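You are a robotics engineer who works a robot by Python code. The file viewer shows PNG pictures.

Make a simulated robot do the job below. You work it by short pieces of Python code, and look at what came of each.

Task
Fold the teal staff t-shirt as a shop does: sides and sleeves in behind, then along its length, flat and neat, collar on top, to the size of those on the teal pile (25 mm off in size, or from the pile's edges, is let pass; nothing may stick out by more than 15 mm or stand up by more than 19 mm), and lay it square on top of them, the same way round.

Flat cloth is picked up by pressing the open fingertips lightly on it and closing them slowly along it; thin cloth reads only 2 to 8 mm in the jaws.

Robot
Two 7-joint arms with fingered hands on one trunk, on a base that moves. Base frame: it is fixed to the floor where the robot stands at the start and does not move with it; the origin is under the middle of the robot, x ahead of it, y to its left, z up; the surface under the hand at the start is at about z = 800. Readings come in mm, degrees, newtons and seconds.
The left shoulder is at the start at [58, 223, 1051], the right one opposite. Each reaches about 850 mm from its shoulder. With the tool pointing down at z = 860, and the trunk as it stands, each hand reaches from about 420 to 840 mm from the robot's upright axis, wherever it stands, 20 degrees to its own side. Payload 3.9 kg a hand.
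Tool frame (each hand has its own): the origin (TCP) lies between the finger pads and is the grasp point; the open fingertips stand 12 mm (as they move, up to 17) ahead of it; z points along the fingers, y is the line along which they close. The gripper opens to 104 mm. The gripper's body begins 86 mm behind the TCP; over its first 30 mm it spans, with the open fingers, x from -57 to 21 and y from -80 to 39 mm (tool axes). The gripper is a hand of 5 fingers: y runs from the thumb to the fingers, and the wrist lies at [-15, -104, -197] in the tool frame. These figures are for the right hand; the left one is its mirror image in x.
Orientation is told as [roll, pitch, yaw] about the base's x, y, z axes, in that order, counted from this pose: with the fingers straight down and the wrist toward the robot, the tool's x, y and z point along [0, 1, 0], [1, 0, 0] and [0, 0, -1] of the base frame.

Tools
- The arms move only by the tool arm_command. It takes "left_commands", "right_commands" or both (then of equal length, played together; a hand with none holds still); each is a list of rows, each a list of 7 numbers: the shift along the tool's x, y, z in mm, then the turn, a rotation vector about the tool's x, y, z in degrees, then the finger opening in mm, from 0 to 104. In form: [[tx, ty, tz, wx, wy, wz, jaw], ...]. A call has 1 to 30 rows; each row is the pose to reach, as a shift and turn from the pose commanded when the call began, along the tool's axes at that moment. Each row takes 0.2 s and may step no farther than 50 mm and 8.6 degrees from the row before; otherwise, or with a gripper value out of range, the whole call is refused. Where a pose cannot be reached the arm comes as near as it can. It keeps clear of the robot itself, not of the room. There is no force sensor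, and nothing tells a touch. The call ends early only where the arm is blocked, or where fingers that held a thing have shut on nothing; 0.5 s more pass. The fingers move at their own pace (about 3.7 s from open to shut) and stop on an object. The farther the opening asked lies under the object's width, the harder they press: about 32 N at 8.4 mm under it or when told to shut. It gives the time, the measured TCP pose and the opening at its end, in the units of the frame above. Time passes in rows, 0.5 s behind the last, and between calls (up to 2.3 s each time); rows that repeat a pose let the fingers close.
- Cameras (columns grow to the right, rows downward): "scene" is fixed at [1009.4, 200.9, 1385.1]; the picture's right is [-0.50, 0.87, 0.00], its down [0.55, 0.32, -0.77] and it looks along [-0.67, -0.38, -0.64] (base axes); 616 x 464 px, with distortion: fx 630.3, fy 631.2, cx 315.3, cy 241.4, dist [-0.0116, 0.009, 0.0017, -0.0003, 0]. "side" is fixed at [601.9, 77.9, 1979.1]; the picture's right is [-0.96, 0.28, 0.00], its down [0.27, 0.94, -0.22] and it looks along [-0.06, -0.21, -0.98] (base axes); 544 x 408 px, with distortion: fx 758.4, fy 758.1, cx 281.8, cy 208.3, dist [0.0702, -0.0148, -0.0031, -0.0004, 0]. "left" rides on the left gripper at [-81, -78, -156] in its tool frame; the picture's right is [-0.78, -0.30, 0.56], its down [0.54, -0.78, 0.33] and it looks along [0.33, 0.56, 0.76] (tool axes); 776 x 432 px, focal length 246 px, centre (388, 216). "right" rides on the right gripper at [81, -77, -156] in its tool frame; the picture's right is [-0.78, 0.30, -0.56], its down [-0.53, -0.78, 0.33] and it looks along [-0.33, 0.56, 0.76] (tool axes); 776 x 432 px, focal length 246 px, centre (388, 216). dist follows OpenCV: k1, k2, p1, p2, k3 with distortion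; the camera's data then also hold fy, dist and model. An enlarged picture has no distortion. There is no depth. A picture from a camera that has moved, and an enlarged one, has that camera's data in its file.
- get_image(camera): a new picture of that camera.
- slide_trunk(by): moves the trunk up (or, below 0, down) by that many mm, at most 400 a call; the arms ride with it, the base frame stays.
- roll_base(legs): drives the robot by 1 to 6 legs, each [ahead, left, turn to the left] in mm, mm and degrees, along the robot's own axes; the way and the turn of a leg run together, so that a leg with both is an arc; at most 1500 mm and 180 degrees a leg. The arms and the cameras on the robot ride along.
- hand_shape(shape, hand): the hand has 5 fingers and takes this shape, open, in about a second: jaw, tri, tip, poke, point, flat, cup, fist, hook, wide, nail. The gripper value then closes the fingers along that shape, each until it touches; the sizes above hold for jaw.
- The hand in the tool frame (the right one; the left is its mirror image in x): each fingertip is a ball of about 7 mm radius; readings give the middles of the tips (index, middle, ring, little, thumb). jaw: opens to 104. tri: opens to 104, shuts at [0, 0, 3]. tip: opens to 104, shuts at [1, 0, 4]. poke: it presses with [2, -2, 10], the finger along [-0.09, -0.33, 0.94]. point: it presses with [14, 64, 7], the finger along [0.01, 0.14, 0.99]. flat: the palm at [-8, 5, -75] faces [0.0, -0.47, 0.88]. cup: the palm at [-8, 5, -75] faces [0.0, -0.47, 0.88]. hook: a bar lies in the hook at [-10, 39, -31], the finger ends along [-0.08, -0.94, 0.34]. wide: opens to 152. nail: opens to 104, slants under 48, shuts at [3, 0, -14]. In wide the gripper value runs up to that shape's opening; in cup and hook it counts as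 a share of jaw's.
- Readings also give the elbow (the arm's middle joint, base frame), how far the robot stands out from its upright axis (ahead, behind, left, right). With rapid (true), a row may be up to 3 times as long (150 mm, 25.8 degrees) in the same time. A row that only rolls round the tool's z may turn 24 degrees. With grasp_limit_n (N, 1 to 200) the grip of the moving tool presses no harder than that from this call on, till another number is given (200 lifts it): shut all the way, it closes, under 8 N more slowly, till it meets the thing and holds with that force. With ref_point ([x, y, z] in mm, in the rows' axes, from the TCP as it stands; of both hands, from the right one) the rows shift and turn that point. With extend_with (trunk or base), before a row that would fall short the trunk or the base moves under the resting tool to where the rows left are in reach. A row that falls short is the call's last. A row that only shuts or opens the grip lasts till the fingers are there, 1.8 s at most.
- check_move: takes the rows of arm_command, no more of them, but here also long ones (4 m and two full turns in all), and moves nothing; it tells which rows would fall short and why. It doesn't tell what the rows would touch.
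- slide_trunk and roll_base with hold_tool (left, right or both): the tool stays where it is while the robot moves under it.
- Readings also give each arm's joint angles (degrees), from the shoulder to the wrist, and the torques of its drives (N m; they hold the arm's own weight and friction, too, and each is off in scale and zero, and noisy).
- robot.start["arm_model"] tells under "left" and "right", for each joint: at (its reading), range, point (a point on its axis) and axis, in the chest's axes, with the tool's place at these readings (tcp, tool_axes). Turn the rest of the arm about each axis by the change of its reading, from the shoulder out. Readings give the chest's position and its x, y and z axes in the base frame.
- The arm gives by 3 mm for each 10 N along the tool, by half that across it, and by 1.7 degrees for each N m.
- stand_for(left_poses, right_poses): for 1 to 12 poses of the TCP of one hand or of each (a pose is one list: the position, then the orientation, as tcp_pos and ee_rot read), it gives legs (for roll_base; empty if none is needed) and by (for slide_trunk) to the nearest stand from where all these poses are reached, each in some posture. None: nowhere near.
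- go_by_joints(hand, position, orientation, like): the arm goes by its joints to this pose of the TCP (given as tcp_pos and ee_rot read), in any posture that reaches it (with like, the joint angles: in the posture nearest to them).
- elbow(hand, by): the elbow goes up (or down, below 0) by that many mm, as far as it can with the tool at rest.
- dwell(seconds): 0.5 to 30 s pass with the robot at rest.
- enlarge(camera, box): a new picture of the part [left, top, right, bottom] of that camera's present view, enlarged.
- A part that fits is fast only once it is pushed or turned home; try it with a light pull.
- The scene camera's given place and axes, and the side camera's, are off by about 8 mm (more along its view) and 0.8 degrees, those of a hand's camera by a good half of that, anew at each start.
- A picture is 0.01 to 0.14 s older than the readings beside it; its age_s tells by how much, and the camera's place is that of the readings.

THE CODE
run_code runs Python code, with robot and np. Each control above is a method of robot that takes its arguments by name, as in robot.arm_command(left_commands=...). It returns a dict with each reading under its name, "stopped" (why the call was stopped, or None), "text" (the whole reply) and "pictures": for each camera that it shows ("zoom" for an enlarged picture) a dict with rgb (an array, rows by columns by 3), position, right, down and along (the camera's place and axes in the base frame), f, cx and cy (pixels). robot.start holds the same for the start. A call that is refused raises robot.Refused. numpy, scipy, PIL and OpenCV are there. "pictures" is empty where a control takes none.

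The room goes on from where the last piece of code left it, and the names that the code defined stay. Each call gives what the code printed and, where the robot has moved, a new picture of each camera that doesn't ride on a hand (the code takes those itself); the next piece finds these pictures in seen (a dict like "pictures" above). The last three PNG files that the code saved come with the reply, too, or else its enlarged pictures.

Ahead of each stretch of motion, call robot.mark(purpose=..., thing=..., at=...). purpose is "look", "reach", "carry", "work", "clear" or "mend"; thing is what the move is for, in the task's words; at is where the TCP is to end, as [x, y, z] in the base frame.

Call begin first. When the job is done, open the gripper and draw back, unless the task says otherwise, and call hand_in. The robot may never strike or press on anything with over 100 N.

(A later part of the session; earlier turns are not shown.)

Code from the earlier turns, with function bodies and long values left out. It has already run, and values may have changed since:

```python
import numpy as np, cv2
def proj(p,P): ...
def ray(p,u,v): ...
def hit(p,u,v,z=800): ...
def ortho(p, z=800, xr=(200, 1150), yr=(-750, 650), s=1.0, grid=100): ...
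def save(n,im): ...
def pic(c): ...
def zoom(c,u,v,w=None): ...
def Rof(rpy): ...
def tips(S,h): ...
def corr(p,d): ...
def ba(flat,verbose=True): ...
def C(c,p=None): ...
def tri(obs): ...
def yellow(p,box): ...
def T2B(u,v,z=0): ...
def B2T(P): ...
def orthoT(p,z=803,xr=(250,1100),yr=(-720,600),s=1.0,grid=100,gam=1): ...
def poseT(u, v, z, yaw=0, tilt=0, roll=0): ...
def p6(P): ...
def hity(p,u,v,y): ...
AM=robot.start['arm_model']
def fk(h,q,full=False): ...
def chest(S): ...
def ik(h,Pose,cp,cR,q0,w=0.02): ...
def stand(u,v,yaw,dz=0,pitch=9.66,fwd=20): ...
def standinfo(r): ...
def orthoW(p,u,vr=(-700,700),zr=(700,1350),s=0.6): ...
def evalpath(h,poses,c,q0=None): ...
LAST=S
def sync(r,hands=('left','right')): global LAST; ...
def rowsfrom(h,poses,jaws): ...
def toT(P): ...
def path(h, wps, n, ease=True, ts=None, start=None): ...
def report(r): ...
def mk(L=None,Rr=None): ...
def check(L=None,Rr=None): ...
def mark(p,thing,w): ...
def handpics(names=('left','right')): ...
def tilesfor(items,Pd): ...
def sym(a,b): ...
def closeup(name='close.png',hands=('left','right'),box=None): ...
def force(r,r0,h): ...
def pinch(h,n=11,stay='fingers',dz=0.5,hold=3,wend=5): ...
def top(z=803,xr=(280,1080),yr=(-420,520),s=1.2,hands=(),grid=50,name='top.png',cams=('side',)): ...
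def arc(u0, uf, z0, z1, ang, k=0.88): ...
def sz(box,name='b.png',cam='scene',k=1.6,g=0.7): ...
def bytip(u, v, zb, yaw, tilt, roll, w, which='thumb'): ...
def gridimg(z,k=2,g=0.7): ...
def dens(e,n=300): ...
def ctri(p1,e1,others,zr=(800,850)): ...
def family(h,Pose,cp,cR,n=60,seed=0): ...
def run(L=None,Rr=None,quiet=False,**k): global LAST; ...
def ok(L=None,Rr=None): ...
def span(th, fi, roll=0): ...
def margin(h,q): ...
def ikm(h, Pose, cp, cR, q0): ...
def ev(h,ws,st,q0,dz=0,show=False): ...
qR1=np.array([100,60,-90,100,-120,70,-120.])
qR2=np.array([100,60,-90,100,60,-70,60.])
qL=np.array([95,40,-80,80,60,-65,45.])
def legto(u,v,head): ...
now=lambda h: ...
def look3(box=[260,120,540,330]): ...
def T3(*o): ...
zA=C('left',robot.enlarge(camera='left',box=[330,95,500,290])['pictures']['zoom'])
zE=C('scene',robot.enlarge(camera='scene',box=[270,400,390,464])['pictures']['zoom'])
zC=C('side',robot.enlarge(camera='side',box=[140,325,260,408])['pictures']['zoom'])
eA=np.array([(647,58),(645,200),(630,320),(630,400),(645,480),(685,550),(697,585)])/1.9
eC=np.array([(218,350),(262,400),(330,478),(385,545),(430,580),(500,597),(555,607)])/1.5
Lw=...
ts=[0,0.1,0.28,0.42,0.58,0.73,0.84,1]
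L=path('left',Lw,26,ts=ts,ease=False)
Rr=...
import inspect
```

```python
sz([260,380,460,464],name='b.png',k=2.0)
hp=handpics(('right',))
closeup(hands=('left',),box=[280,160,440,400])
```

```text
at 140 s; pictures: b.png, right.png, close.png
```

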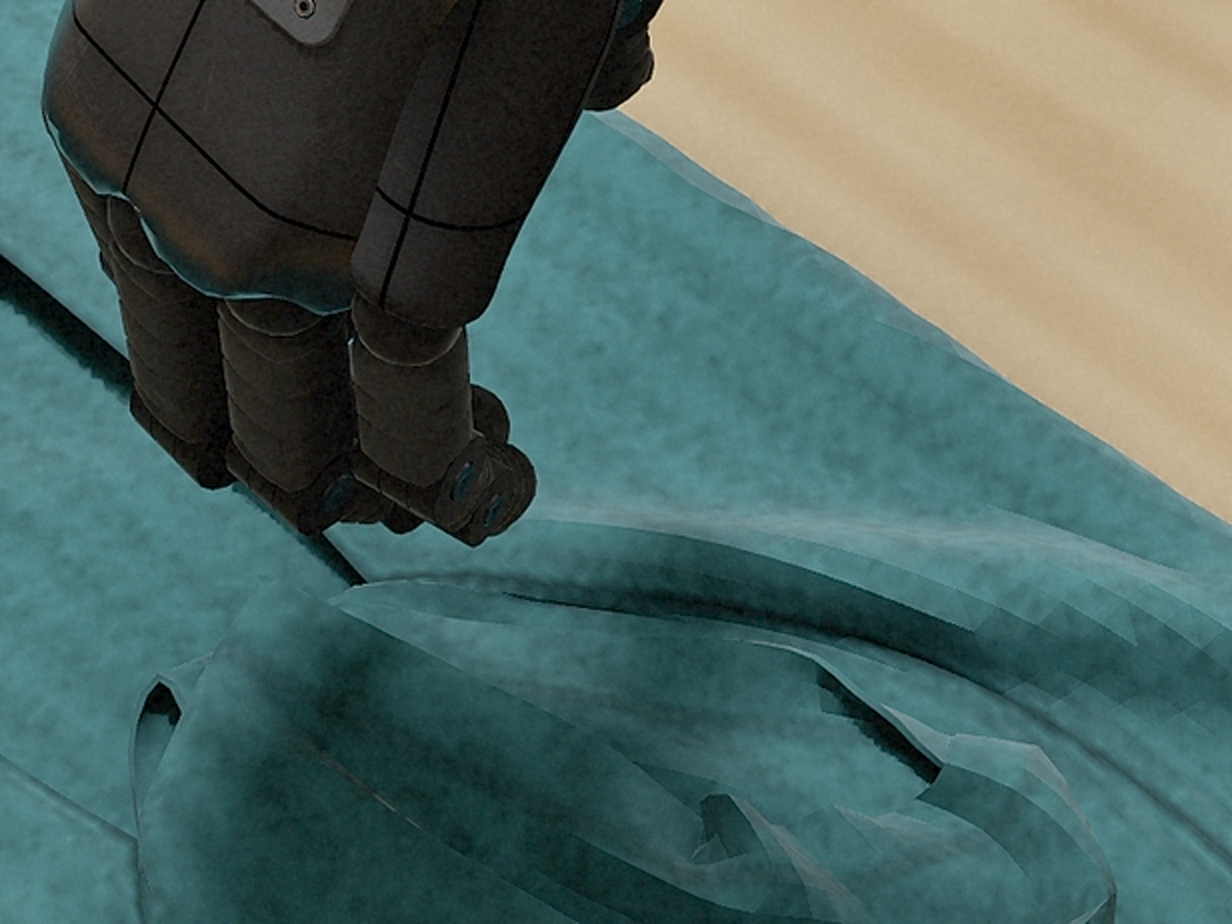

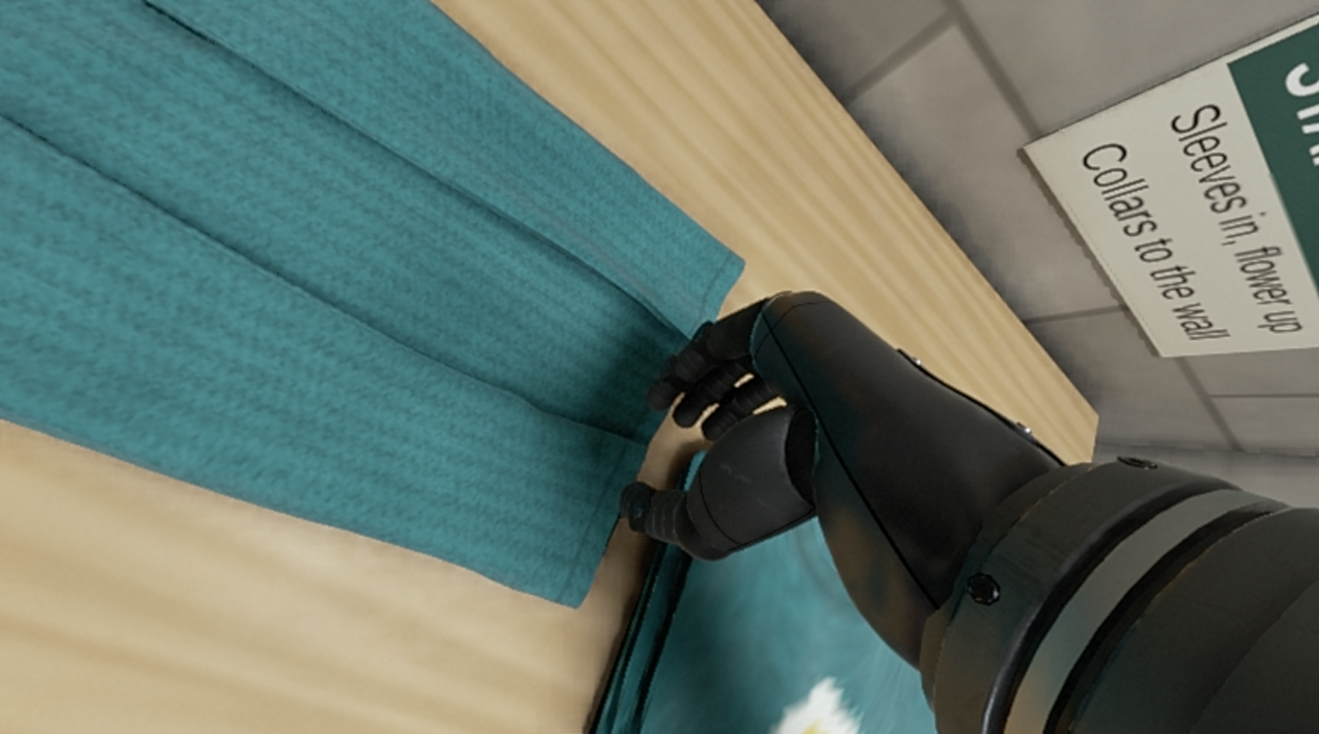

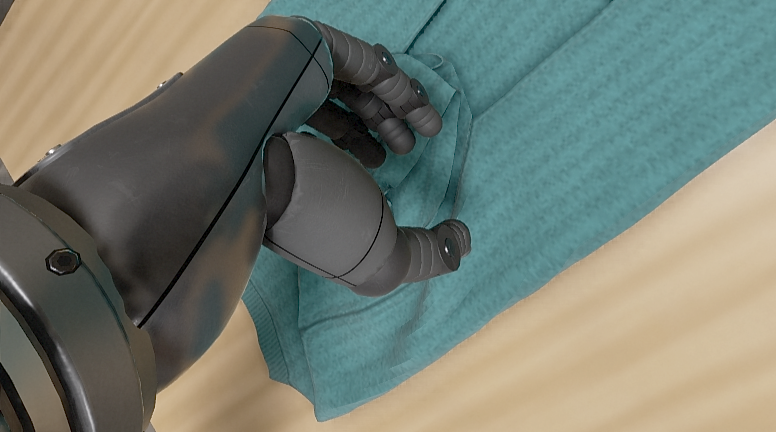

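```python
ims=[orthoT(C(c),z=818,xr=(530,850),yr=(130,470),s=1.9,grid=50,gam=0.65) for c in('scene','left')]
save('a.png',np.hstack(ims))
print(LAST['text'])
for h in('left','right'): print(h,AM[h]['range'])
print(qL,qR1,qR2)
print(AM['right'])
```

```text
time: 140.4
left_tcp_pos: [661.4, 25.7, 903.4]
left_ee_rot: [0.1, 27.8, -20.9]
left_gripper_width: 40.7
left_shape: jaw
left_fingertips: [[-5.2, 27.4, 3.8], [11.3, 26.8, 3.9], [27.2, 26.7, -0.2], [43.3, 29.8, -12.4], [-0.5, -28.2, 3.5]]
left_joint angles: [98.0, 65.1, -73.2, 119.2, 88.8, -99.2, 59.6]
left_joint torques: [9.11, 0.04, 9.0, -1.27, -0.04, 0.08, 0.09]
left_elbow: [604.0, 328.0, 1054.0]
right_tcp_pos: [606.9, -340.0, 898.1]
right_ee_rot: [-0.2, 18.1, -13.0]
right_gripper_width: 33.8
right_shape: jaw
right_fingertips: [[6.0, 24.5, 4.1], [-10.7, 25.4, 3.8], [-27.8, 26.1, 1.7], [-42.5, 27.8, -12.2], [-1.0, -24.8, 3.7]]
right_joint angles: [117.2, 29.8, -101.8, 96.6, -90.3, 73.8, -127.0]
right_joint torques: [16.69, -1.79, 6.51, -1.0, -0.25, -0.36, 0.2]
right_elbow: [312.0, -513.0, 1138.0]
left joints allow a turn about the tool's z of: [160.0, -130.0]
right joints allow a turn about the tool's z of: [120.0, -30.0]
trunk travel left (down, up): [-175.0, 216.0]
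robot x, y, heading: [178.6, -29.3, -27.2]
stands out: [590.0, 420.0, 580.0, 440.0]
chest position: [198.5, -38.4, 1058.2]
chest axes: [[0.8764, -0.4518, -0.1666], [0.4581, 0.8889, -0.0007], [0.1484, -0.0757, 0.986]]
left [[-66.0, 170.0], [-23.0, 147.0], [-147.0, 147.0], [2.0, 144.0], [-164.0, 164.0], [-115.0, 115.0], [-172.0, 172.0]]
right [[-66.0, 170.0], [-23.0, 147.0], [-147.0, 147.0], [2.0, 144.0], [-164.0, 164.0], [-115.0, 115.0], [-172.0, 172.0]]
[ 95.  40. -80.  80.  60. -65.  45.] [ 100.   60.  -90.  100. -120.   70. -120.] [100.  60. -90. 100.  60. -70.  60.]
{'at': [121.78, 57.53, -72.62, 118.4, -94.6, 98.06, -120.51], 'range': [[-66.0, 170.0], [-23.0, 147.0], [-147.0, 147.0], [2.0, 144.0], [-164.0, 164.0], [-115.0, 115.0], [-172.0, 172.0]], 'point': [[38.1, -153.2, 0.4], [38.1, -222.7, 0.5], [82.9, -305.6, 28.4], [198.0, -488.8, 107.0], [234.8, -416.3, 163.2], [285.3, -241.1, 258.2], [325.3, -241.1, 220.3]], 'axis': [[-0.0001, -1.0, 0.0004], [0.5281, -0.0003, -0.8492], [0.4558, -0.8436, 0.2838], [-0.718, -0.1601, 0.6774], [0.2459, 0.8521, 0.462], [-0.5914, 0.5095, -0.625], [0.7259, -0.0011, -0.6878]], 'slides': [False, False, False, False, False, False, False], 'tcp': [421.1, -226.3, 81.0], 'tool_axes': [[0.0023, 1.0, 0.0008], [0.9862, -0.0024, 0.1658], [0.1658, 0.0004, -0.9862]]}
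at 140 s; pictures: a.png
```

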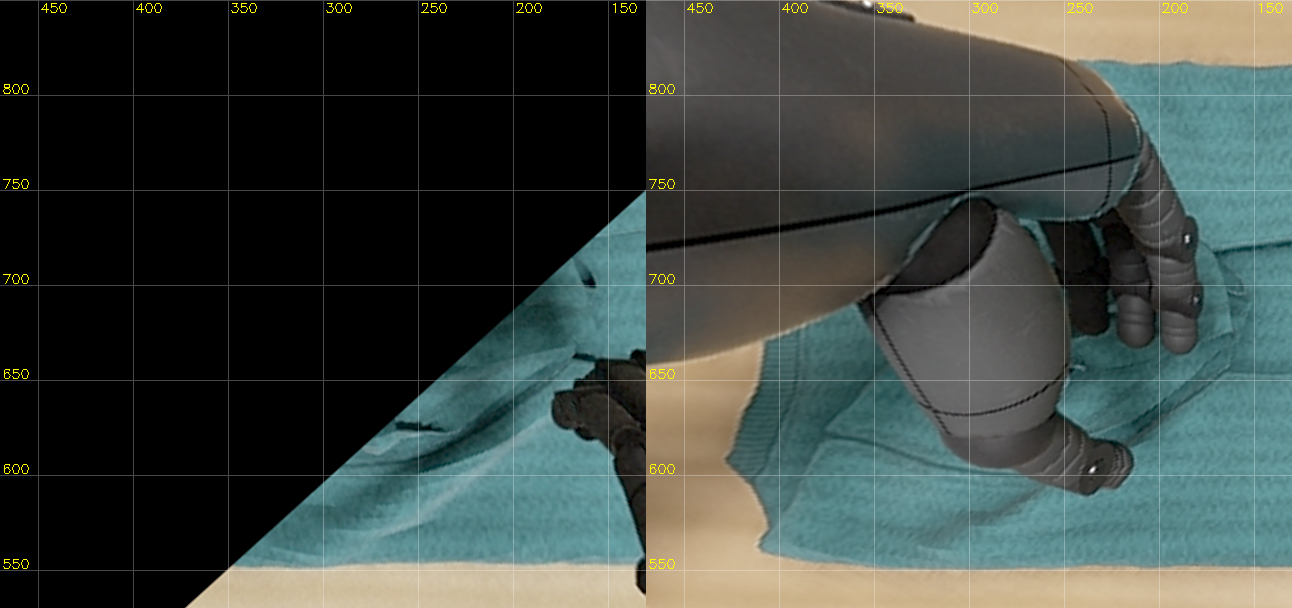

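```python
vs=[-225,-150,-50,100,250,350,410];hs=[10,100,200,300,210,110,35]
def B(h,u0,u1,yaw,t0,t1,yaw1=None):
    yaw1=yaw if yaw1 is None else yaw1
    return [[u0+(u1-u0)*i/6,v,800+z,yaw+(yaw1-yaw)*i/6,t0+(t1-t0)*i/6,0] for i,(v,z) in enumerate(zip(vs,hs))]
qLn=np.array(LAST['left_joint angles']);qRn=np.array(LAST['right_joint angles'])
def evp(h,rows,sts,q0,dz=0,show=False):
    q=np.array(q0,float);o=[]
    dzs=dz if np.ndim(dz) else [dz]*len(rows)
    for w,st,d in zip(rows,sts,dzs):
        c=stand(*st,dz=d);q,e=ikm(h,poseT(*w[:6]),*c,q);q,e=ikm(h,poseT(*w[:6]),*c,q);m=margin(h,q);o.append(f"{e:.0f}/J{m.argmin()+1}:{m.min():.0f}")
        if show:
            pts=fk(h,q,True)[2];print('   ',np.round(w[:6]),q.round(),'elbow',B2T(c[0]+c[1]@pts[3]).round(),'wrist',B2T(c[0]+c[1]@pts[6]).round())
    return ' '.join(o)
for st in [(181,11,-14.4),(181,100,-14.4),(181,150,-14.4),(181,200,-14.4),(181,150,-30),(181,250,-30)]:
    for dz in (0,100):
        print(st,dz,'L',evp('left',B('left',815,796,-90,-12,30),[st]*7,qLn,dz),'| R',evp('right',B('right',592,573,90,8,-40),[st]*7,qR2,dz))
save('a.png',cv2.resize(pic('scene')['rgb'],None,fx=2,fy=2,interpolation=cv2.INTER_CUBIC))
```

```text
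(181, 11, -14.4) 0 L 17/J4:5 0/J2:28 0/J6:29 0/J6:21 0/J6:22 0/J6:14 16/J6:2 | R 0/J6:43 0/J6:39 0/J6:33 0/J2:11 67/J2:1 153/J2:1 215/J2:1
(181, 11, -14.4) 100 L 26/J4:5 18/J4:1 51/J4:1 60/J4:1 50/J4:1 11/J4:1 31/J4:5 | R 0/J6:50 0/J4:42 0/J6:40 0/J2:14 66/J2:1 153/J2:1 213/J2:1
(181, 100, -14.4) 0 L 55/J2:1 12/J4:5 0/J2:32 0/J6:24 0/J6:26 0/J6:25 0/J6:18 | R 0/J6:34 0/J6:32 0/J6:27 0/J6:24 12/J2:1 92/J2:1 153/J2:1
(181, 100, -14.4) 100 L 64/J2:1 12/J4:5 0/J2:35 0/J6:30 0/J6:31 0/J6:27 0/J6:13 | R 0/J6:43 0/J6:43 0/J6:38 0/J2:28 8/J2:1 93/J2:1 152/J2:1
(181, 150, -14.4) 0 L 80/J2:1 32/J2:3 0/J2:21 0/J6:26 0/J6:30 0/J6:31 0/J6:26 | R 0/J6:29 0/J6:28 0/J6:25 0/J6:24 0/J2:7 60/J2:1 119/J2:1
(181, 150, -14.4) 100 L 89/J2:1 32/J2:3 0/J2:25 0/J6:31 0/J6:34 0/J6:32 0/J6:23 | R 0/J6:36 0/J6:38 0/J6:34 0/J6:28 0/J2:8 60/J2:1 119/J2:1
(181, 200, -14.4) 0 L 107/J2:1 54/J2:1 11/J4:5 21/J4:1 64/J4:1 66/J4:1 47/J4:1 | R 0/J6:26 0/J6:28 0/J6:25 0/J6:24 0/J2:16 28/J2:1 86/J2:1
(181, 200, -14.4) 100 L 118/J2:1 55/J2:1 1/J4:6 0/J6:44 0/J5:39 0/J5:27 0/J5:24 | R 0/J6:32 0/J6:37 0/J6:34 0/J6:31 0/J2:17 27/J2:1 86/J2:1
(181, 150, -30) 0 L 35/J4:5 0/J2:30 0/J6:35 0/J6:25 0/J6:34 0/J5:15 0/J5:24 | R 0/J6:22 0/J6:25 0/J6:25 0/J2:14 39/J2:1 121/J2:1 182/J2:1
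(181, 150, -30) 100 L 44/J4:5 0/J2:27 0/J6:32 0/J6:25 0/J6:37 0/J5:27 0/J6:26 | R 0/J6:28 0/J6:33 0/J6:32 0/J2:17 40/J2:1 122/J2:1 176/J2:1
(181, 250, -30) 0 L 87/J4:5 35/J4:5 0/J2:29 0/J6:24 0/J6:32 0/J5:27 0/J5:22 | R 0/J6:10 0/J6:23 0/J6:25 0/J6:24 0/J2:6 58/J2:1 116/J2:1
(181, 250, -30) 100 L 97/J4:5 35/J4:5 0/J2:31 0/J6:25 0/J6:30 0/J6:35 0/J6:30 | R 7/J4:5 0/J6:32 0/J6:36 0/J2:30 0/J2:6 59/J2:1 113/J2:1
at 140 s; pictures: a.png
```

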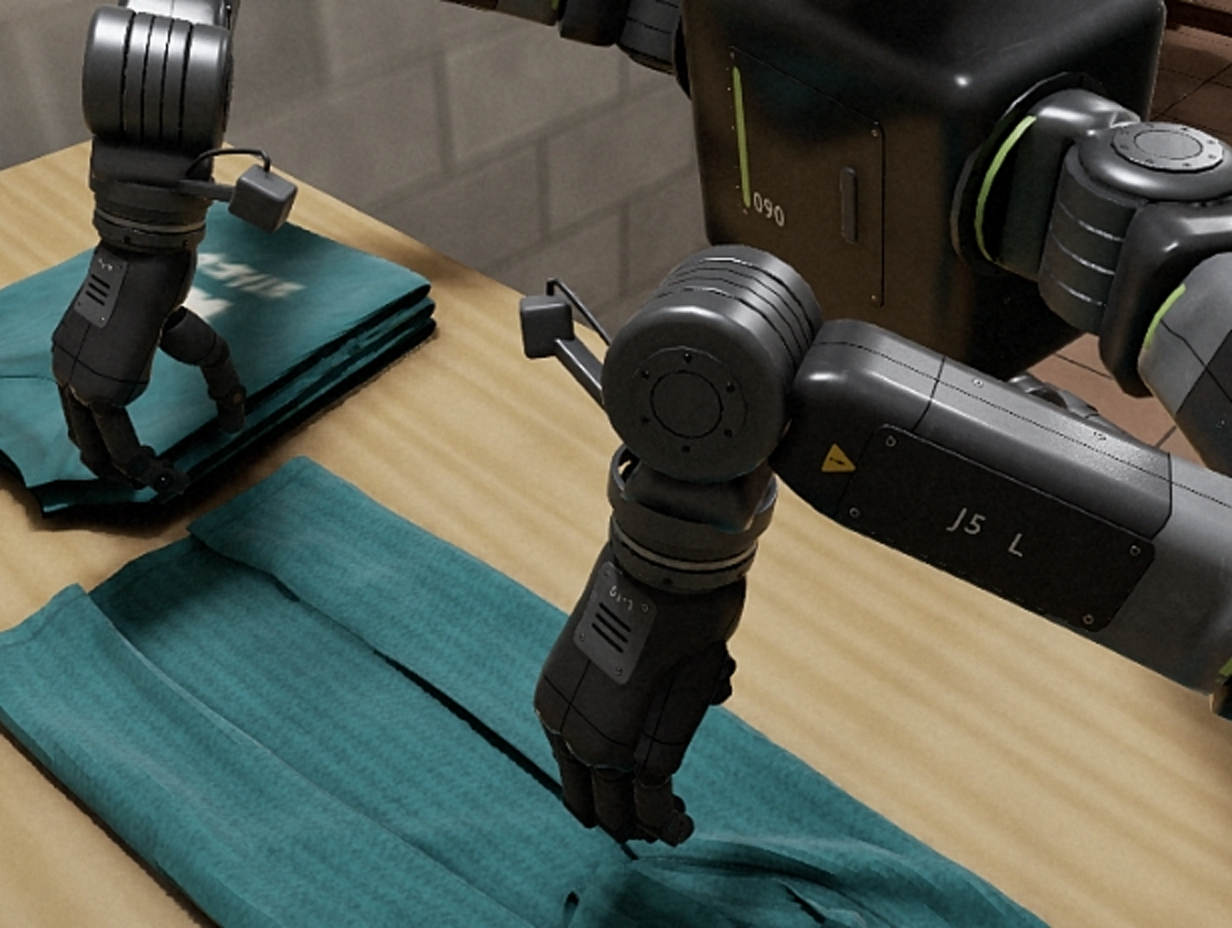

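```python
z=sz([470,140,616,270],name='b.png',k=1.6,g=0.55)
print([l for l in robot.start['text'].split('\n') if 'stands' in l] if 'text' in robot.start else robot.start.keys())
for st in [(185,-40,-14.4),(185,-70,-10),(190,-100,-5),(190,-130,0)]:
    print(st,'L',evp('left',[[815,-225,900,-90,-8,0],[815,-225,810,-90,-8,0],[812,-150,900,-90,-2,0],[808,-80,1000,-90,3,0],[808,-30,1050,-90,5,0]],[st]*5,qLn),'| R',evp('right',[[592,-225,900,90,8,0],[592,-225,810,90,8,0],[590,-150,900,90,4,0],[586,-80,1000,90,0,0],[586,-30,1050,90,-3,0]],[st]*5,qR2))
for st in [(185,230,-14.4),(185,230,-5),(185,260,-5),(185,230,0),(185,200,10),(175,200,15)]:
    print(st,'L',evp('left',[[800,230,1040,-90,10,0],[798,350,910,-90,20,0],[796,415,835,-90,30,0]],[st]*3,qLn),'| R',evp('right',[[580,230,1040,90,-5,0],[576,350,910,90,-15,0],[573,410,835,90,-15,0],[573,410,835,90,-28,0]],[st]*4,qR2))
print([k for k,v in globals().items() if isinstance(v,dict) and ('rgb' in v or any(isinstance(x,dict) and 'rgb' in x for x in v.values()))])
```

```text
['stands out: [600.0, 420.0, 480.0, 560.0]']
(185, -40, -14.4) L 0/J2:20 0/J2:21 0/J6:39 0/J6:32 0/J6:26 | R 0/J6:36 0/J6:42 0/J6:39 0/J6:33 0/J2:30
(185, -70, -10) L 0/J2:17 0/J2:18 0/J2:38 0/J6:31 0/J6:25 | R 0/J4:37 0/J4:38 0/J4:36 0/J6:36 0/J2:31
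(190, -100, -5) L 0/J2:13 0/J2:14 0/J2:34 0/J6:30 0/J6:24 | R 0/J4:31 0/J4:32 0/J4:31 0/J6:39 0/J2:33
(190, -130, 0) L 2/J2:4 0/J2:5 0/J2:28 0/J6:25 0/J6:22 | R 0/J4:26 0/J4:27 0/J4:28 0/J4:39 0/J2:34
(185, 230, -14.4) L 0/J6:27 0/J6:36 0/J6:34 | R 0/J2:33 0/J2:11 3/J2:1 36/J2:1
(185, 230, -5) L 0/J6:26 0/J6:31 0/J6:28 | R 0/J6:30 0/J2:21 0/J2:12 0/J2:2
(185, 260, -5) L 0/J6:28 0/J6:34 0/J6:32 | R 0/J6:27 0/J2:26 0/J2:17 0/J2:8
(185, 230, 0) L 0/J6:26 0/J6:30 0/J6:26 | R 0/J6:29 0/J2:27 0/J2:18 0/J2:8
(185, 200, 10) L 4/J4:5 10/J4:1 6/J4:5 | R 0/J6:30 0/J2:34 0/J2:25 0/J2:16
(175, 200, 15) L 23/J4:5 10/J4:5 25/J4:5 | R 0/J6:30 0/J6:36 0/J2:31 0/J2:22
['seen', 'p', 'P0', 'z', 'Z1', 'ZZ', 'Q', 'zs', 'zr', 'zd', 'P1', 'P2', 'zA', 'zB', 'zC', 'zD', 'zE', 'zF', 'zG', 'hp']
at 140 s; pictures: b.png
```

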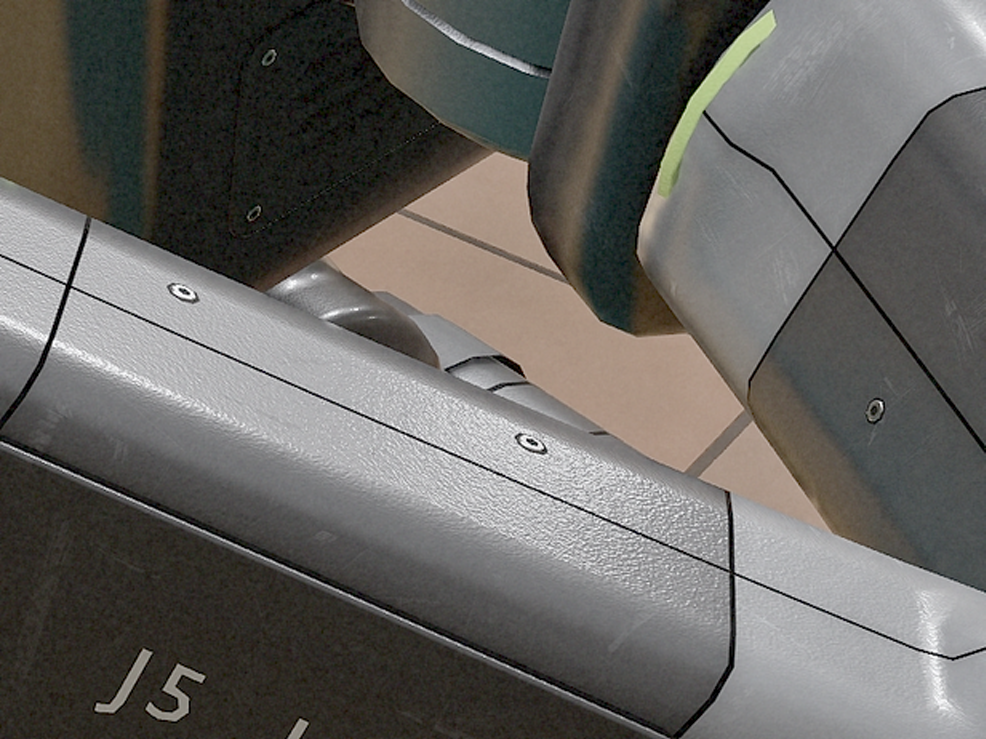

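```python
print({k:list(globals()[k].keys())[:6] for k in['P0','P1','P2','Q']})
SP=robot.start['pictures']
g=lambda im:(255*(im/255.)**0.6).astype(np.uint8)
save('a.png',np.vstack([g(SP['left']['rgb']),g(SP['right']['rgb'])]))
save('b.png',np.hstack([g(SP['scene']['rgb'])[:408],g(SP['side']['rgb'])]))
```

```text
{'P0': ['left', 'right', 'scene', 'side'], 'P1': ['left', 'right'], 'P2': ['left', 'right'], 'Q': ['left', 'right', 'scene', 'side']}
at 140 s; pictures: a.png, b.png
```

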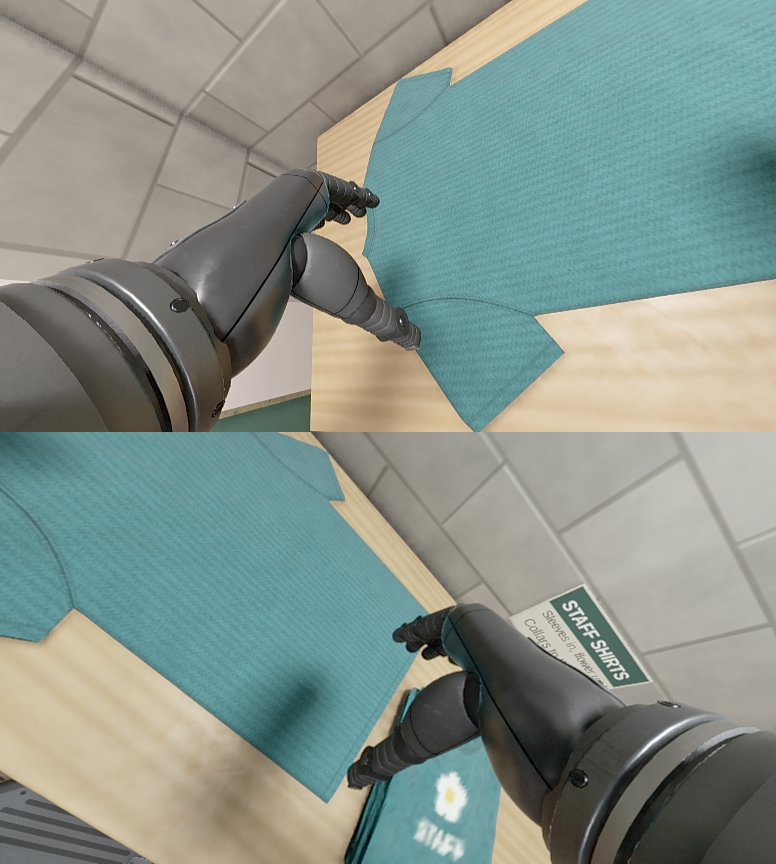

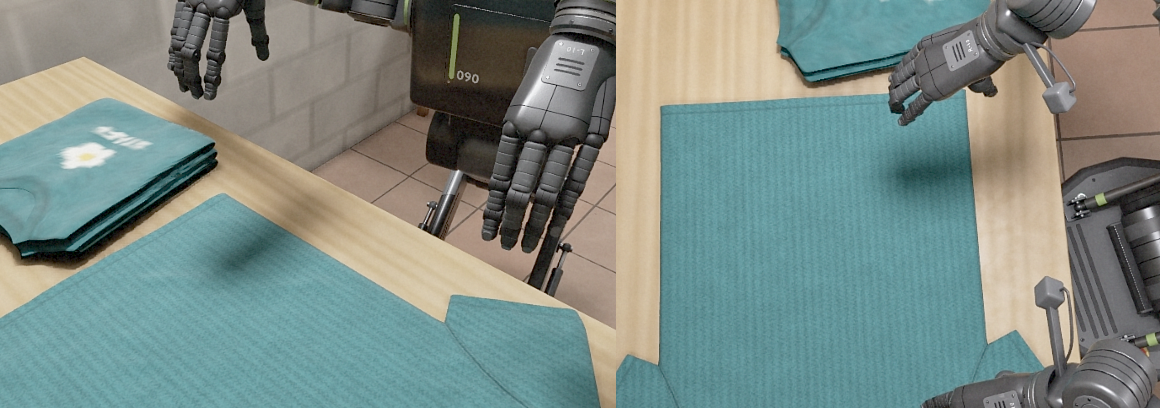

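```python
ps=C('side',SP['side']);pc=C('scene',SP['scene'])
for zz in(100,200,300):
    print(zz,[hit(ps,np.array(uv,float),zz)[:2].round() for uv in[(448,183),(470,165),(500,157),(543,161)]])
print([B2T(hit(pc,np.array(uv,float),0))[:2].round() for uv in[(310,170),(410,113),(422,118),(600,140),(610,280)]])
save('a.png',orthoT(pc,z=0,xr=(-900,400),yr=(-1200,400),s=0.6,grid=100,gam=0.7))
save('b.png',orthoT(C('scene'),z=0,xr=(-900,400),yr=(-1200,400),s=0.6,grid=100,gam=0.7))
```

```text
Traceback (most recent call last):
  File "code91", line 3, in <module>
    print(zz,[hit(ps,np.array(uv,float),zz)[:2].round() for uv in[(448,183),(470,165),(500,157),(543,161)]])
              ~~~^^^^^^^^^^^^^^^^^^^^^^^^^^
  File "code2", line 26, in hit
    d=ray(p,u,v);t=(z-p['position'][2])/d[2]
  File "code2", line 21, in ray
    pt=cv2.undistortPoints(np.array([[[x,y]]],float),np.eye(3),np.array(p['dist'],float))[0,0]
                           ~~~~~~~~^^^^^^^^^^^^^^^^^
ValueError: setting an array element with a sequence. The requested array has an inhomogeneous shape after 3 dimensions. The detected shape was (1, 1, 2) + inhomogeneous part.
at 140 s; pictures: none, as the robot has not moved
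```

```python
for zz in(100,200,300):
    print(zz,[np.array(hit(ps,*uv,zz))[:2].round() for uv in[(448,183),(470,165),(500,157),(543,161)]])
save('a.png',np.hstack([orthoT(q,z=0,xr=(-900,400),yr=(-1200,200),s=0.5,grid=100,gam=0.7) for q in(pc,C('scene'))]))
```

```text
100 [array([  68., -257.]), array([  -1., -286.]), array([ -81., -284.]), array([-181., -243.])]
200 [array([  96., -240.]), array([  31., -267.]), array([ -45., -265.]), array([-140., -226.])]
300 [array([ 124., -222.]), array([  63., -247.]), array([  -9., -246.]), array([ -98., -209.])]
at 140 s; pictures: a.png
```

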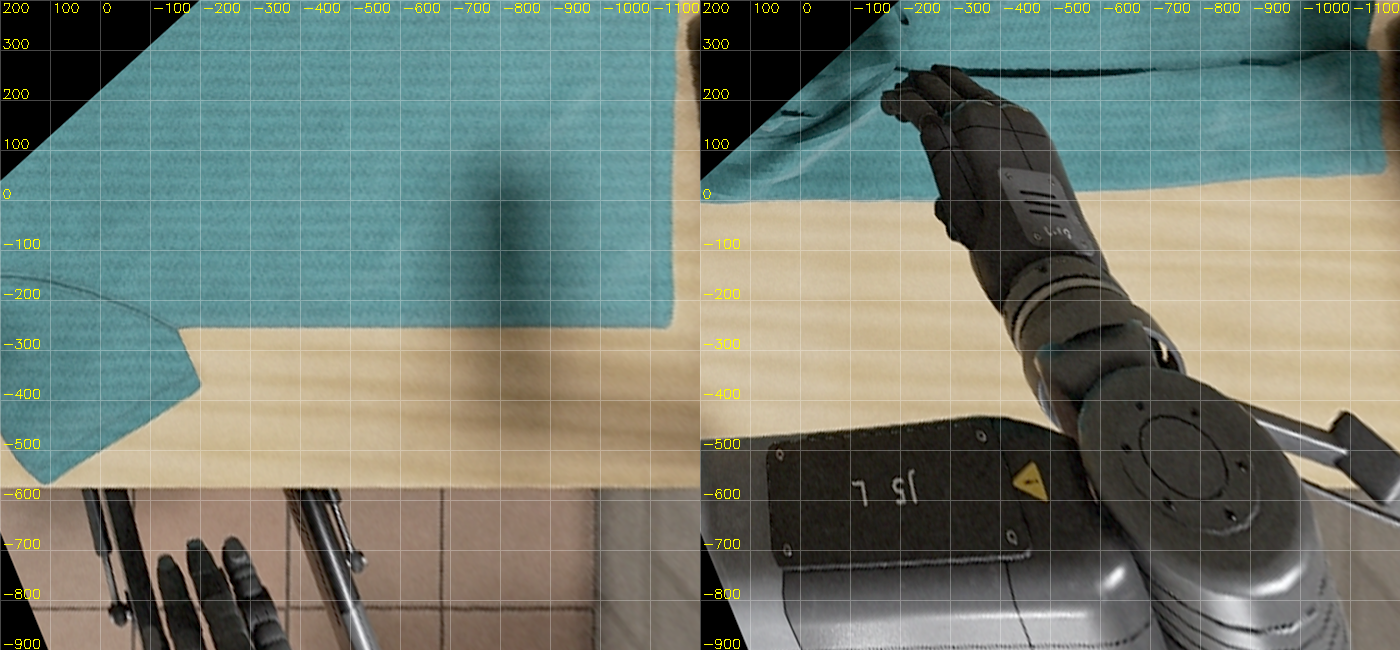

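```python
pickL=[[797,100,900,-90,-25,0],[797,110,812,-90,-25,0],[797,130,950,-90,-10,0],[797,150,1100,-90,5,0],[797,130,1230,-90,20,0]]
pickR=[[w[0]-220]+w[1:] for w in pickL]
for st in [(190,245,-5),(190,150,-5),(185,200,-20),(175,220,-35)]:
    for dz in(0,100):
        print(st,dz,'L',evp('left',pickL,[st]*5,qLn,dz),'| R2',evp('right',pickR,[st]*5,[100,60,-90,100,70,-70,130],dz),'| R1',evp('right',pickR,[st]*5,qRn,dz))
a=np.radians(6.5);ax=np.array([np.cos(a),np.sin(a)]);lat=np.array([-np.sin(a),np.cos(a)]);F0=np.array([400,-440.])
def PL(s,z,tilt,side,half=110): p=F0+ax*s+lat*half*side;return [p[0],p[1],z,6.5,tilt,0]
seq=[(370,1260,30),(350,1200,30),(250,1100,35),(120,980,40),(15,870,45),(-40,865,45)]
for st in [(0,-480,6.5),(0,-400,0),(-50,-400,0),(50,-400,-5)]:
    for dz in(0,100,200):
        print(st,dz,'L',evp('left',[PL(*s,1) for s in seq],[st]*6,qLn,dz),'| R2',evp('right',[PL(*s,-1) for s in seq],[st]*6,qR2,dz),'| R1',evp('right',[PL(*s,-1) for s in seq],[st]*6,qRn,dz))
```

```text
(190, 245, -5) 0 L 14/J2:1 8/J2:1 0/J2:18 0/J2:21 18/J4:5 | R2 0/J7:11 0/J7:3 0/J7:13 0/J6:3 70/J6:1 | R1 0/J4:25 0/J4:24 0/J6:24 0/J6:3 70/J6:1
(190, 245, -5) 100 L 12/J2:1 15/J2:1 17/J4:1 0/J2:30 0/J2:26 | R2 0/J7:2 0/J7:3 0/J7:5 0/J1:15 8/J6:1 | R1 0/J4:23 0/J3:27 0/J6:25 0/J6:13 8/J6:1
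(190, 150, -5) 0 L 0/J2:22 0/J2:25 0/J6:27 0/J6:23 6/J4:5 | R2 0/J7:11 0/J7:7 0/J7:13 0/J6:1 81/J6:1 | R1 0/J4:33 0/J3:28 0/J2:21 0/J6:1 81/J6:1
(190, 150, -5) 100 L 0/J2:23 0/J2:22 0/J6:35 0/J6:30 0/J6:28 | R2 13/J7:1 0/J7:1 0/J7:5 0/J2:6 26/J6:1 | R1 0/J4:32 0/J3:29 0/J2:22 0/J2:7 26/J6:1
(185, 200, -20) 0 L 0/J6:24 0/J6:32 0/J6:29 0/J6:25 0/J6:24 | R2 0/J7:16 0/J7:14 0/J2:13 0/J2:1 57/J6:1 | R1 0/J6:30 0/J2:26 0/J2:15 0/J6:1 57/J2:1
(185, 200, -20) 100 L 0/J6:32 0/J6:40 0/J6:37 0/J6:33 0/J6:33 | R2 0/J7:8 0/J7:9 0/J7:8 0/J2:1 24/J2:1 | R1 0/J2:30 0/J2:26 0/J2:14 0/J2:1 24/J2:1
(175, 220, -35) 0 L 0/J6:24 0/J6:33 0/J6:30 0/J6:25 0/J6:25 | R2 0/J2:17 0/J2:15 0/J2:3 31/J2:1 58/J2:1 | R1 0/J2:17 0/J2:15 0/J2:3 31/J2:1 58/J2:1
(175, 220, -35) 100 L 0/J6:33 0/J6:42 0/J6:40 0/J6:35 0/J6:34 | R2 0/J2:17 0/J2:15 0/J2:2 30/J2:1 48/J2:1 | R1 0/J2:16 0/J2:15 0/J2:2 30/J2:1 48/J2:1
(0, -480, 6.5) 0 L 0/J4:17 0/J2:38 0/J6:40 0/J4:9 22/J4:1 42/J4:1 | R2 0/J4:20 0/J2:40 0/J6:42 0/J4:8 27/J4:1 47/J4:1 | R1 0/J7:17 0/J1:36 0/J5:32 0/J5:8 29/J4:1 54/J6:1
(0, -480, 6.5) 100 L 0/J2:35 0/J2:42 0/J6:37 0/J4:11 0/J4:9 0/J4:5 | R2 0/J2:39 0/J2:46 0/J4:37 0/J4:11 0/J4:8 0/J4:4 | R1 0/J2:39 0/J3:42 0/J5:17 8/J5:1 39/J5:1 57/J6:1
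(0, -480, 6.5) 200 L 0/J2:43 0/J2:47 0/J4:38 0/J4:21 0/J6:24 0/J4:24 | R2 0/J2:45 0/J2:49 0/J4:37 0/J4:20 0/J6:24 0/J4:23 | R1 0/J5:37 0/J5:27 0/J5:2 29/J5:1 62/J6:1 75/J5:1
(0, -400, 0) 0 L 0/J2:24 0/J2:34 0/J6:22 0/J4:10 5/J7:1 32/J6:1 | R2 1/J4:6 0/J2:36 0/J6:40 0/J4:8 36/J4:1 61/J4:1 | R1 2/J7:1 0/J7:29 0/J5:30 0/J5:1 52/J5:1 86/J3:1
(0, -400, 0) 100 L 0/J2:37 0/J6:39 0/J6:27 0/J4:13 0/J4:13 0/J4:11 | R2 0/J2:39 0/J2:46 0/J4:39 0/J4:11 0/J4:7 0/J4:2 | R1 0/J7:31 0/J3:45 0/J5:15 31/J5:1 65/J5:1 74/J6:1
(0, -400, 0) 200 L 0/J2:43 0/J6:45 0/J6:32 0/J6:20 0/J6:23 0/J6:24 | R2 0/J2:45 0/J2:50 0/J4:39 0/J4:20 0/J4:25 0/J4:21 | R1 0/J5:43 0/J5:30 5/J5:1 53/J5:1 89/J3:1 97/J5:1
(-50, -400, 0) 0 L 19/J4:5 13/J4:1 111/J4:1 0/J6:13 0/J4:7 0/J4:2 | R2 33/J4:5 0/J4:9 0/J6:47 0/J4:18 0/J4:2 37/J4:1 | R1 33/J7:1 0/J7:2 0/J5:33 0/J5:1 44/J5:1 57/J5:1
(-50, -400, 0) 100 L 0/J2:26 0/J2:35 0/J6:34 0/J6:19 0/J4:18 0/J4:14 | R2 2/J4:6 0/J2:33 0/J6:49 0/J4:21 0/J4:14 0/J4:7 | R1 2/J7:1 0/J7:32 0/J5:16 31/J5:1 67/J5:1 69/J5:1
(-50, -400, 0) 200 L 0/J2:35 0/J2:40 0/J6:40 0/J6:24 0/J6:23 0/J6:24 | R2 0/J2:35 0/J2:42 0/J4:51 0/J4:29 0/J4:31 0/J4:25 | R1 0/J7:31 0/J5:40 1/J5:1 52/J5:1 89/J5:1 92/J5:1
(50, -400, -5) 0 L 0/J6:29 0/J6:25 0/J6:21 11/J4:1 44/J6:1 65/J7:1 | R2 0/J2:29 0/J2:40 0/J4:38 0/J4:2 52/J4:1 70/J4:1 | R1 0/J7:19 0/J1:36 0/J5:31 0/J5:1 65/J6:1 96/J4:1
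(50, -400, -5) 100 L 0/J6:31 0/J6:30 0/J6:21 0/J4:1 54/J7:1 78/J6:1 | R2 0/J2:39 0/J2:46 0/J4:32 0/J4:5 0/J4:4 3/J4:1 | R1 0/J7:39 0/J5:44 0/J5:14 27/J5:1 63/J6:1 83/J6:1
(50, -400, -5) 200 L 0/J6:35 0/J6:34 0/J4:21 0/J4:12 0/J6:24 0/J6:25 | R2 0/J2:44 0/J2:48 0/J4:32 0/J4:15 0/J4:22 0/J4:20 | R1 0/J5:38 0/J5:27 7/J5:1 49/J3:1 90/J5:1 102/J5:1
at 140 s; pictures: none, as the robot has not moved
```

```python
zs_=robot.enlarge(camera='side',box=[100,0,400,160])['pictures']['zoom'];zc_=robot.enlarge(camera='scene',box=[0,200,240,380])['pictures']['zoom']
a_=orthoT(C('side',zs_),z=808,xr=(530,870),yr=(-330,-150),s=3,grid=20,gam=0.6);b_=orthoT(C('scene',zc_),z=808,xr=(530,870),yr=(-330,-150),s=3,grid=20,gam=0.6)
save('a.png',np.hstack([a_,b_]))
stA=(190,-100,-5);c=stand(*stA)
preR=[594,-222,915,90,0,0]
qt,e=ikm('right',poseT(*preR),*c,np.array([105,45,-90,100,70,-70,-30.]));print(qt.round(),e)
for t in np.linspace(0,1,9):
    q=qRn+(qt-qRn)*t;P,R,pts,_=fk('right',q,True);P=c[0]+c[1]@P;R=c[1]@R
    print(round(t,2),B2T(P).round(),'cam',B2T(P+R@[81,-77,-156]).round(),'elbow',B2T(c[0]+c[1]@pts[3]).round())
print(legto(*stA))
```

```text
[ 87.  44. -63. 112. 106. -78. -28.] 0.00863694562224111
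0.0 [ 700. -225.  898.] cam [ 663. -149. 1070.] elbow [ 496. -497. 1136.]
0.12 [ 650. -106.  944.] cam [ 672. -144. 1131.] elbow [ 495. -506. 1118.]
0.25 [ 643.  -43. 1049.] cam [ 706. -180. 1168.] elbow [ 493. -514. 1101.]
0.38 [ 690.  -48. 1145.] cam [ 741. -233. 1153.] elbow [ 489. -523. 1083.]
0.5 [ 764. -100. 1174.] cam [ 745. -275. 1096.] elbow [ 484. -532. 1067.]
0.62 [ 815. -158. 1122.] cam [ 707. -290. 1034.] elbow [ 478. -540. 1050.]
0.75 [ 803. -195. 1026.] cam [ 636. -288. 1006.] elbow [ 470. -548. 1035.]
0.88 [ 720. -208.  943.] cam [ 563. -286. 1022.] elbow [ 461. -556. 1021.]
1.0 [ 594. -222.  915.] cam [ 513. -299. 1071.] elbow [ 452. -563. 1007.]
[27.946419369024607, -107.95598739934243, 9.399999999999999]
at 140 s; pictures: a.png
```

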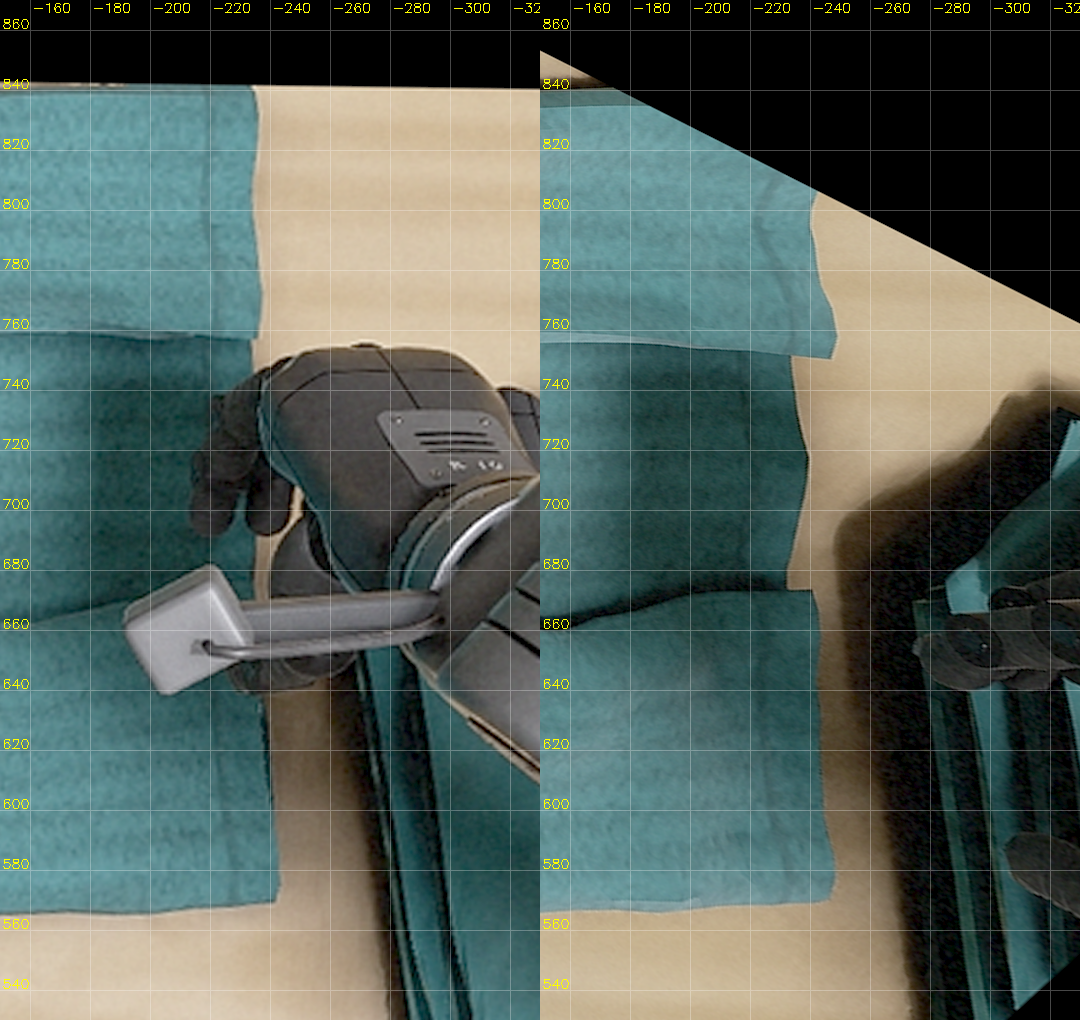

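```python
mark('reach','hem corners of the teal staff t-shirt',[594,-222,812])
r=robot.roll_base(legs=[legto(*stA)]);sync(r);report(r)
P6=p6(poseT(*preR))
try:
    r=robot.go_by_joints(hand='right',position=P6[:3],orientation=P6[3:],like=[float(x) for x in qt]);sync(r,['right']);report(r);print(r['text'][:300])
except robot.Refused as e: print('refused',e)
hp=handpics(('right',))
```

```text
t 142.1 stopped None base [ 193.6 -101.7] -5.1 chest [183.7, -146.0, 1058.2]
left meas [616.  131.  903.4   1.2 -27.8   0.1] cmd [616.  131.  903.4   1.2 -27.8   0.1] w 40.7 
   tipbottom [880.3 880.5 884.2 893.5 906.5] tq [9.6, 1.0, 9.24, -0.56, -0.07, 0.02, 0.08] q [ 98.  65. -73. 119.  89. -99.  60.]
right meas [ 703.4 -227.5  897.8    9.1  -18.1   -0.1] cmd [ 703.4 -227.5  897.8    9.1  -18.1   -0.1] w 33.8 
   tipbottom [879.3 879.3 881.1 893.8 895. ] tq [17.02, -0.71, 6.54, -0.43, -0.32, -0.37, 0.27] q [ 117.   30. -102.   96.  -90.   74. -127.]
t 148.0 stopped None base [ 193.6 -101.9] -5.1 chest [183.6, -145.9, 1057.3]
left meas [615.6 131.2 903.1   1.2 -27.8   0.1] cmd [616.  131.  903.4   1.2 -27.8   0.1] w 40.7 
   tipbottom [880.  880.2 883.9 893.2 906.2] tq [9.86, 0.64, 9.6, -0.73, -0.01, 0.01, 0.12] q [ 98.  65. -73. 119.  89. -99.  60.]
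right meas [ 594.5 -222.9  914.9   90.     0.1    0. ] cmd [ 594.5 -222.9  914.9   90.     0.1    0. ] w 34.0 
   tipbottom [903.8 904.1 906.2 920.1 905. ] tq [14.88, 0.29, 6.41, 0.36, 0.44, 0.49, 0.22] q [ 86.  44. -61. 112. 106. -78. -28.]
time: 148.0
left_tcp_pos: [629.4, -8.5, 903.1]
left_ee_rot: [0.1, 27.8, -11.6]
left_gripper_width: 40.7
left_shape: jaw
left_fingertips: [[-5.2, 27.4, 3.8], [11.3, 26.8, 3.9], [27.2, 26.7, -0.2], [43.3, 29.8, -12.4], [-0.5, -28.2, 3.5]]
left_joint angles: [98.1, 65.0, -73.2, 119.2, 88.9, -99.3, 59.8
at 148 s; pictures: scene, side, right.png
```

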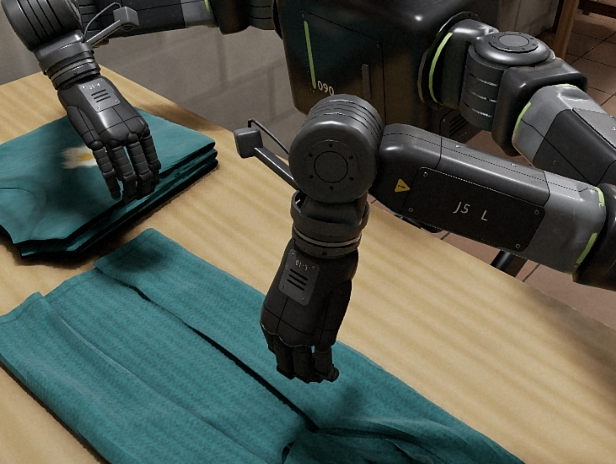

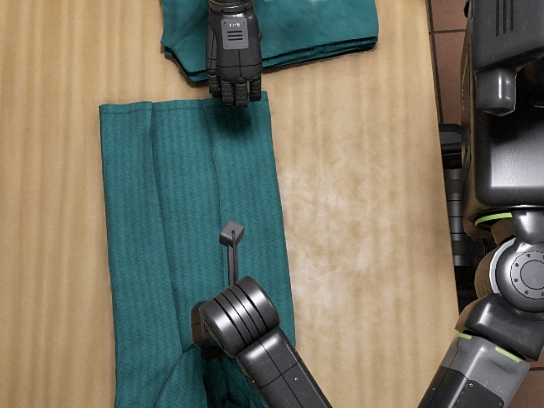

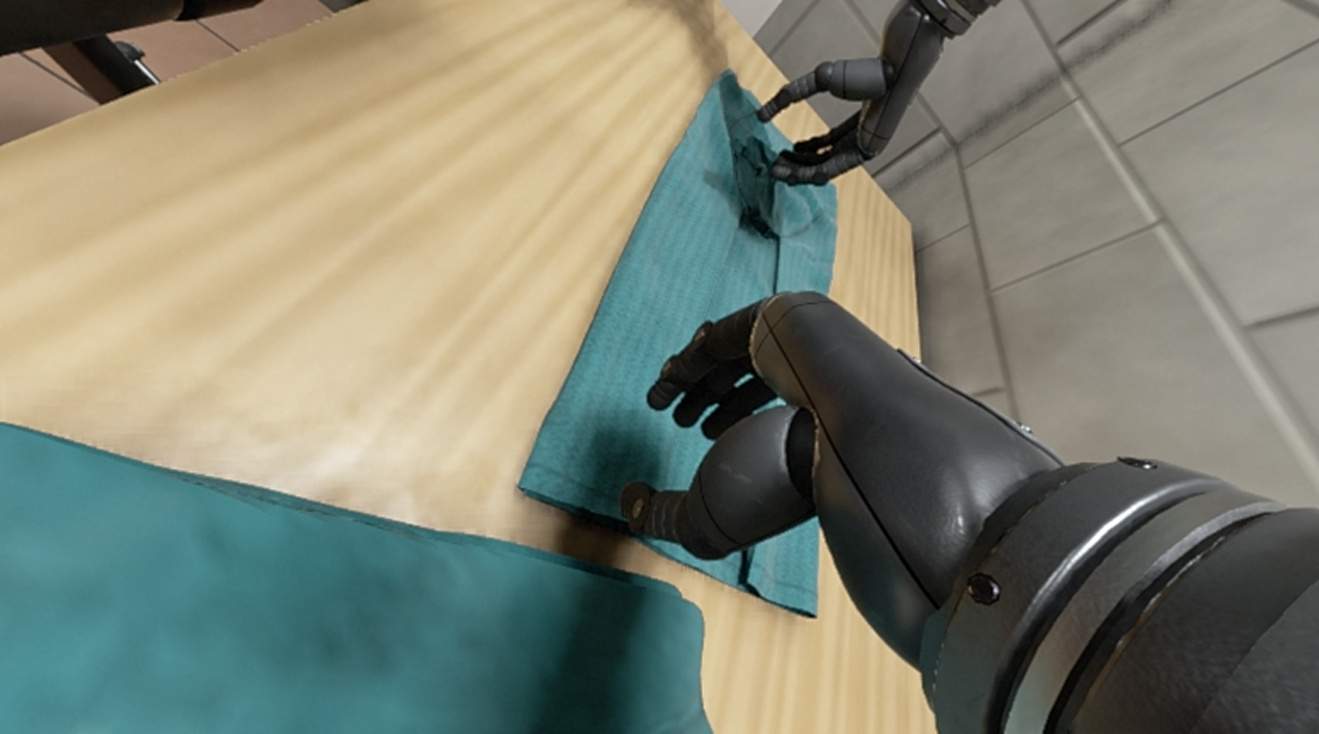

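```python
zR=robot.enlarge(camera='right',box=[390,30,520,160])['pictures']['zoom']
zS=robot.enlarge(camera='scene',box=[250,374,490,464])['pictures']['zoom']
zD=robot.enlarge(camera='side',box=[130,300,310,408])['pictures']['zoom']
g=lambda im,p=0.6:(255*(im/255.)**p).astype(np.uint8)
print(zR['rgb'].shape,zS['rgb'].shape,zD['rgb'].shape)
save('a.png',cv2.resize(g(zR['rgb']),None,fx=2,fy=2,interpolation=cv2.INTER_CUBIC))
save('b.png',cv2.resize(g(zS['rgb']),None,fx=2,fy=2,interpolation=cv2.INTER_CUBIC))
save('c.png',cv2.resize(g(zD['rgb']),None,fx=2,fy=2,interpolation=cv2.INTER_CUBIC))
```

```text
(432, 776, 3) (462, 616, 3) (410, 544, 3)
at 148 s; pictures: a.png, b.png, c.png
```

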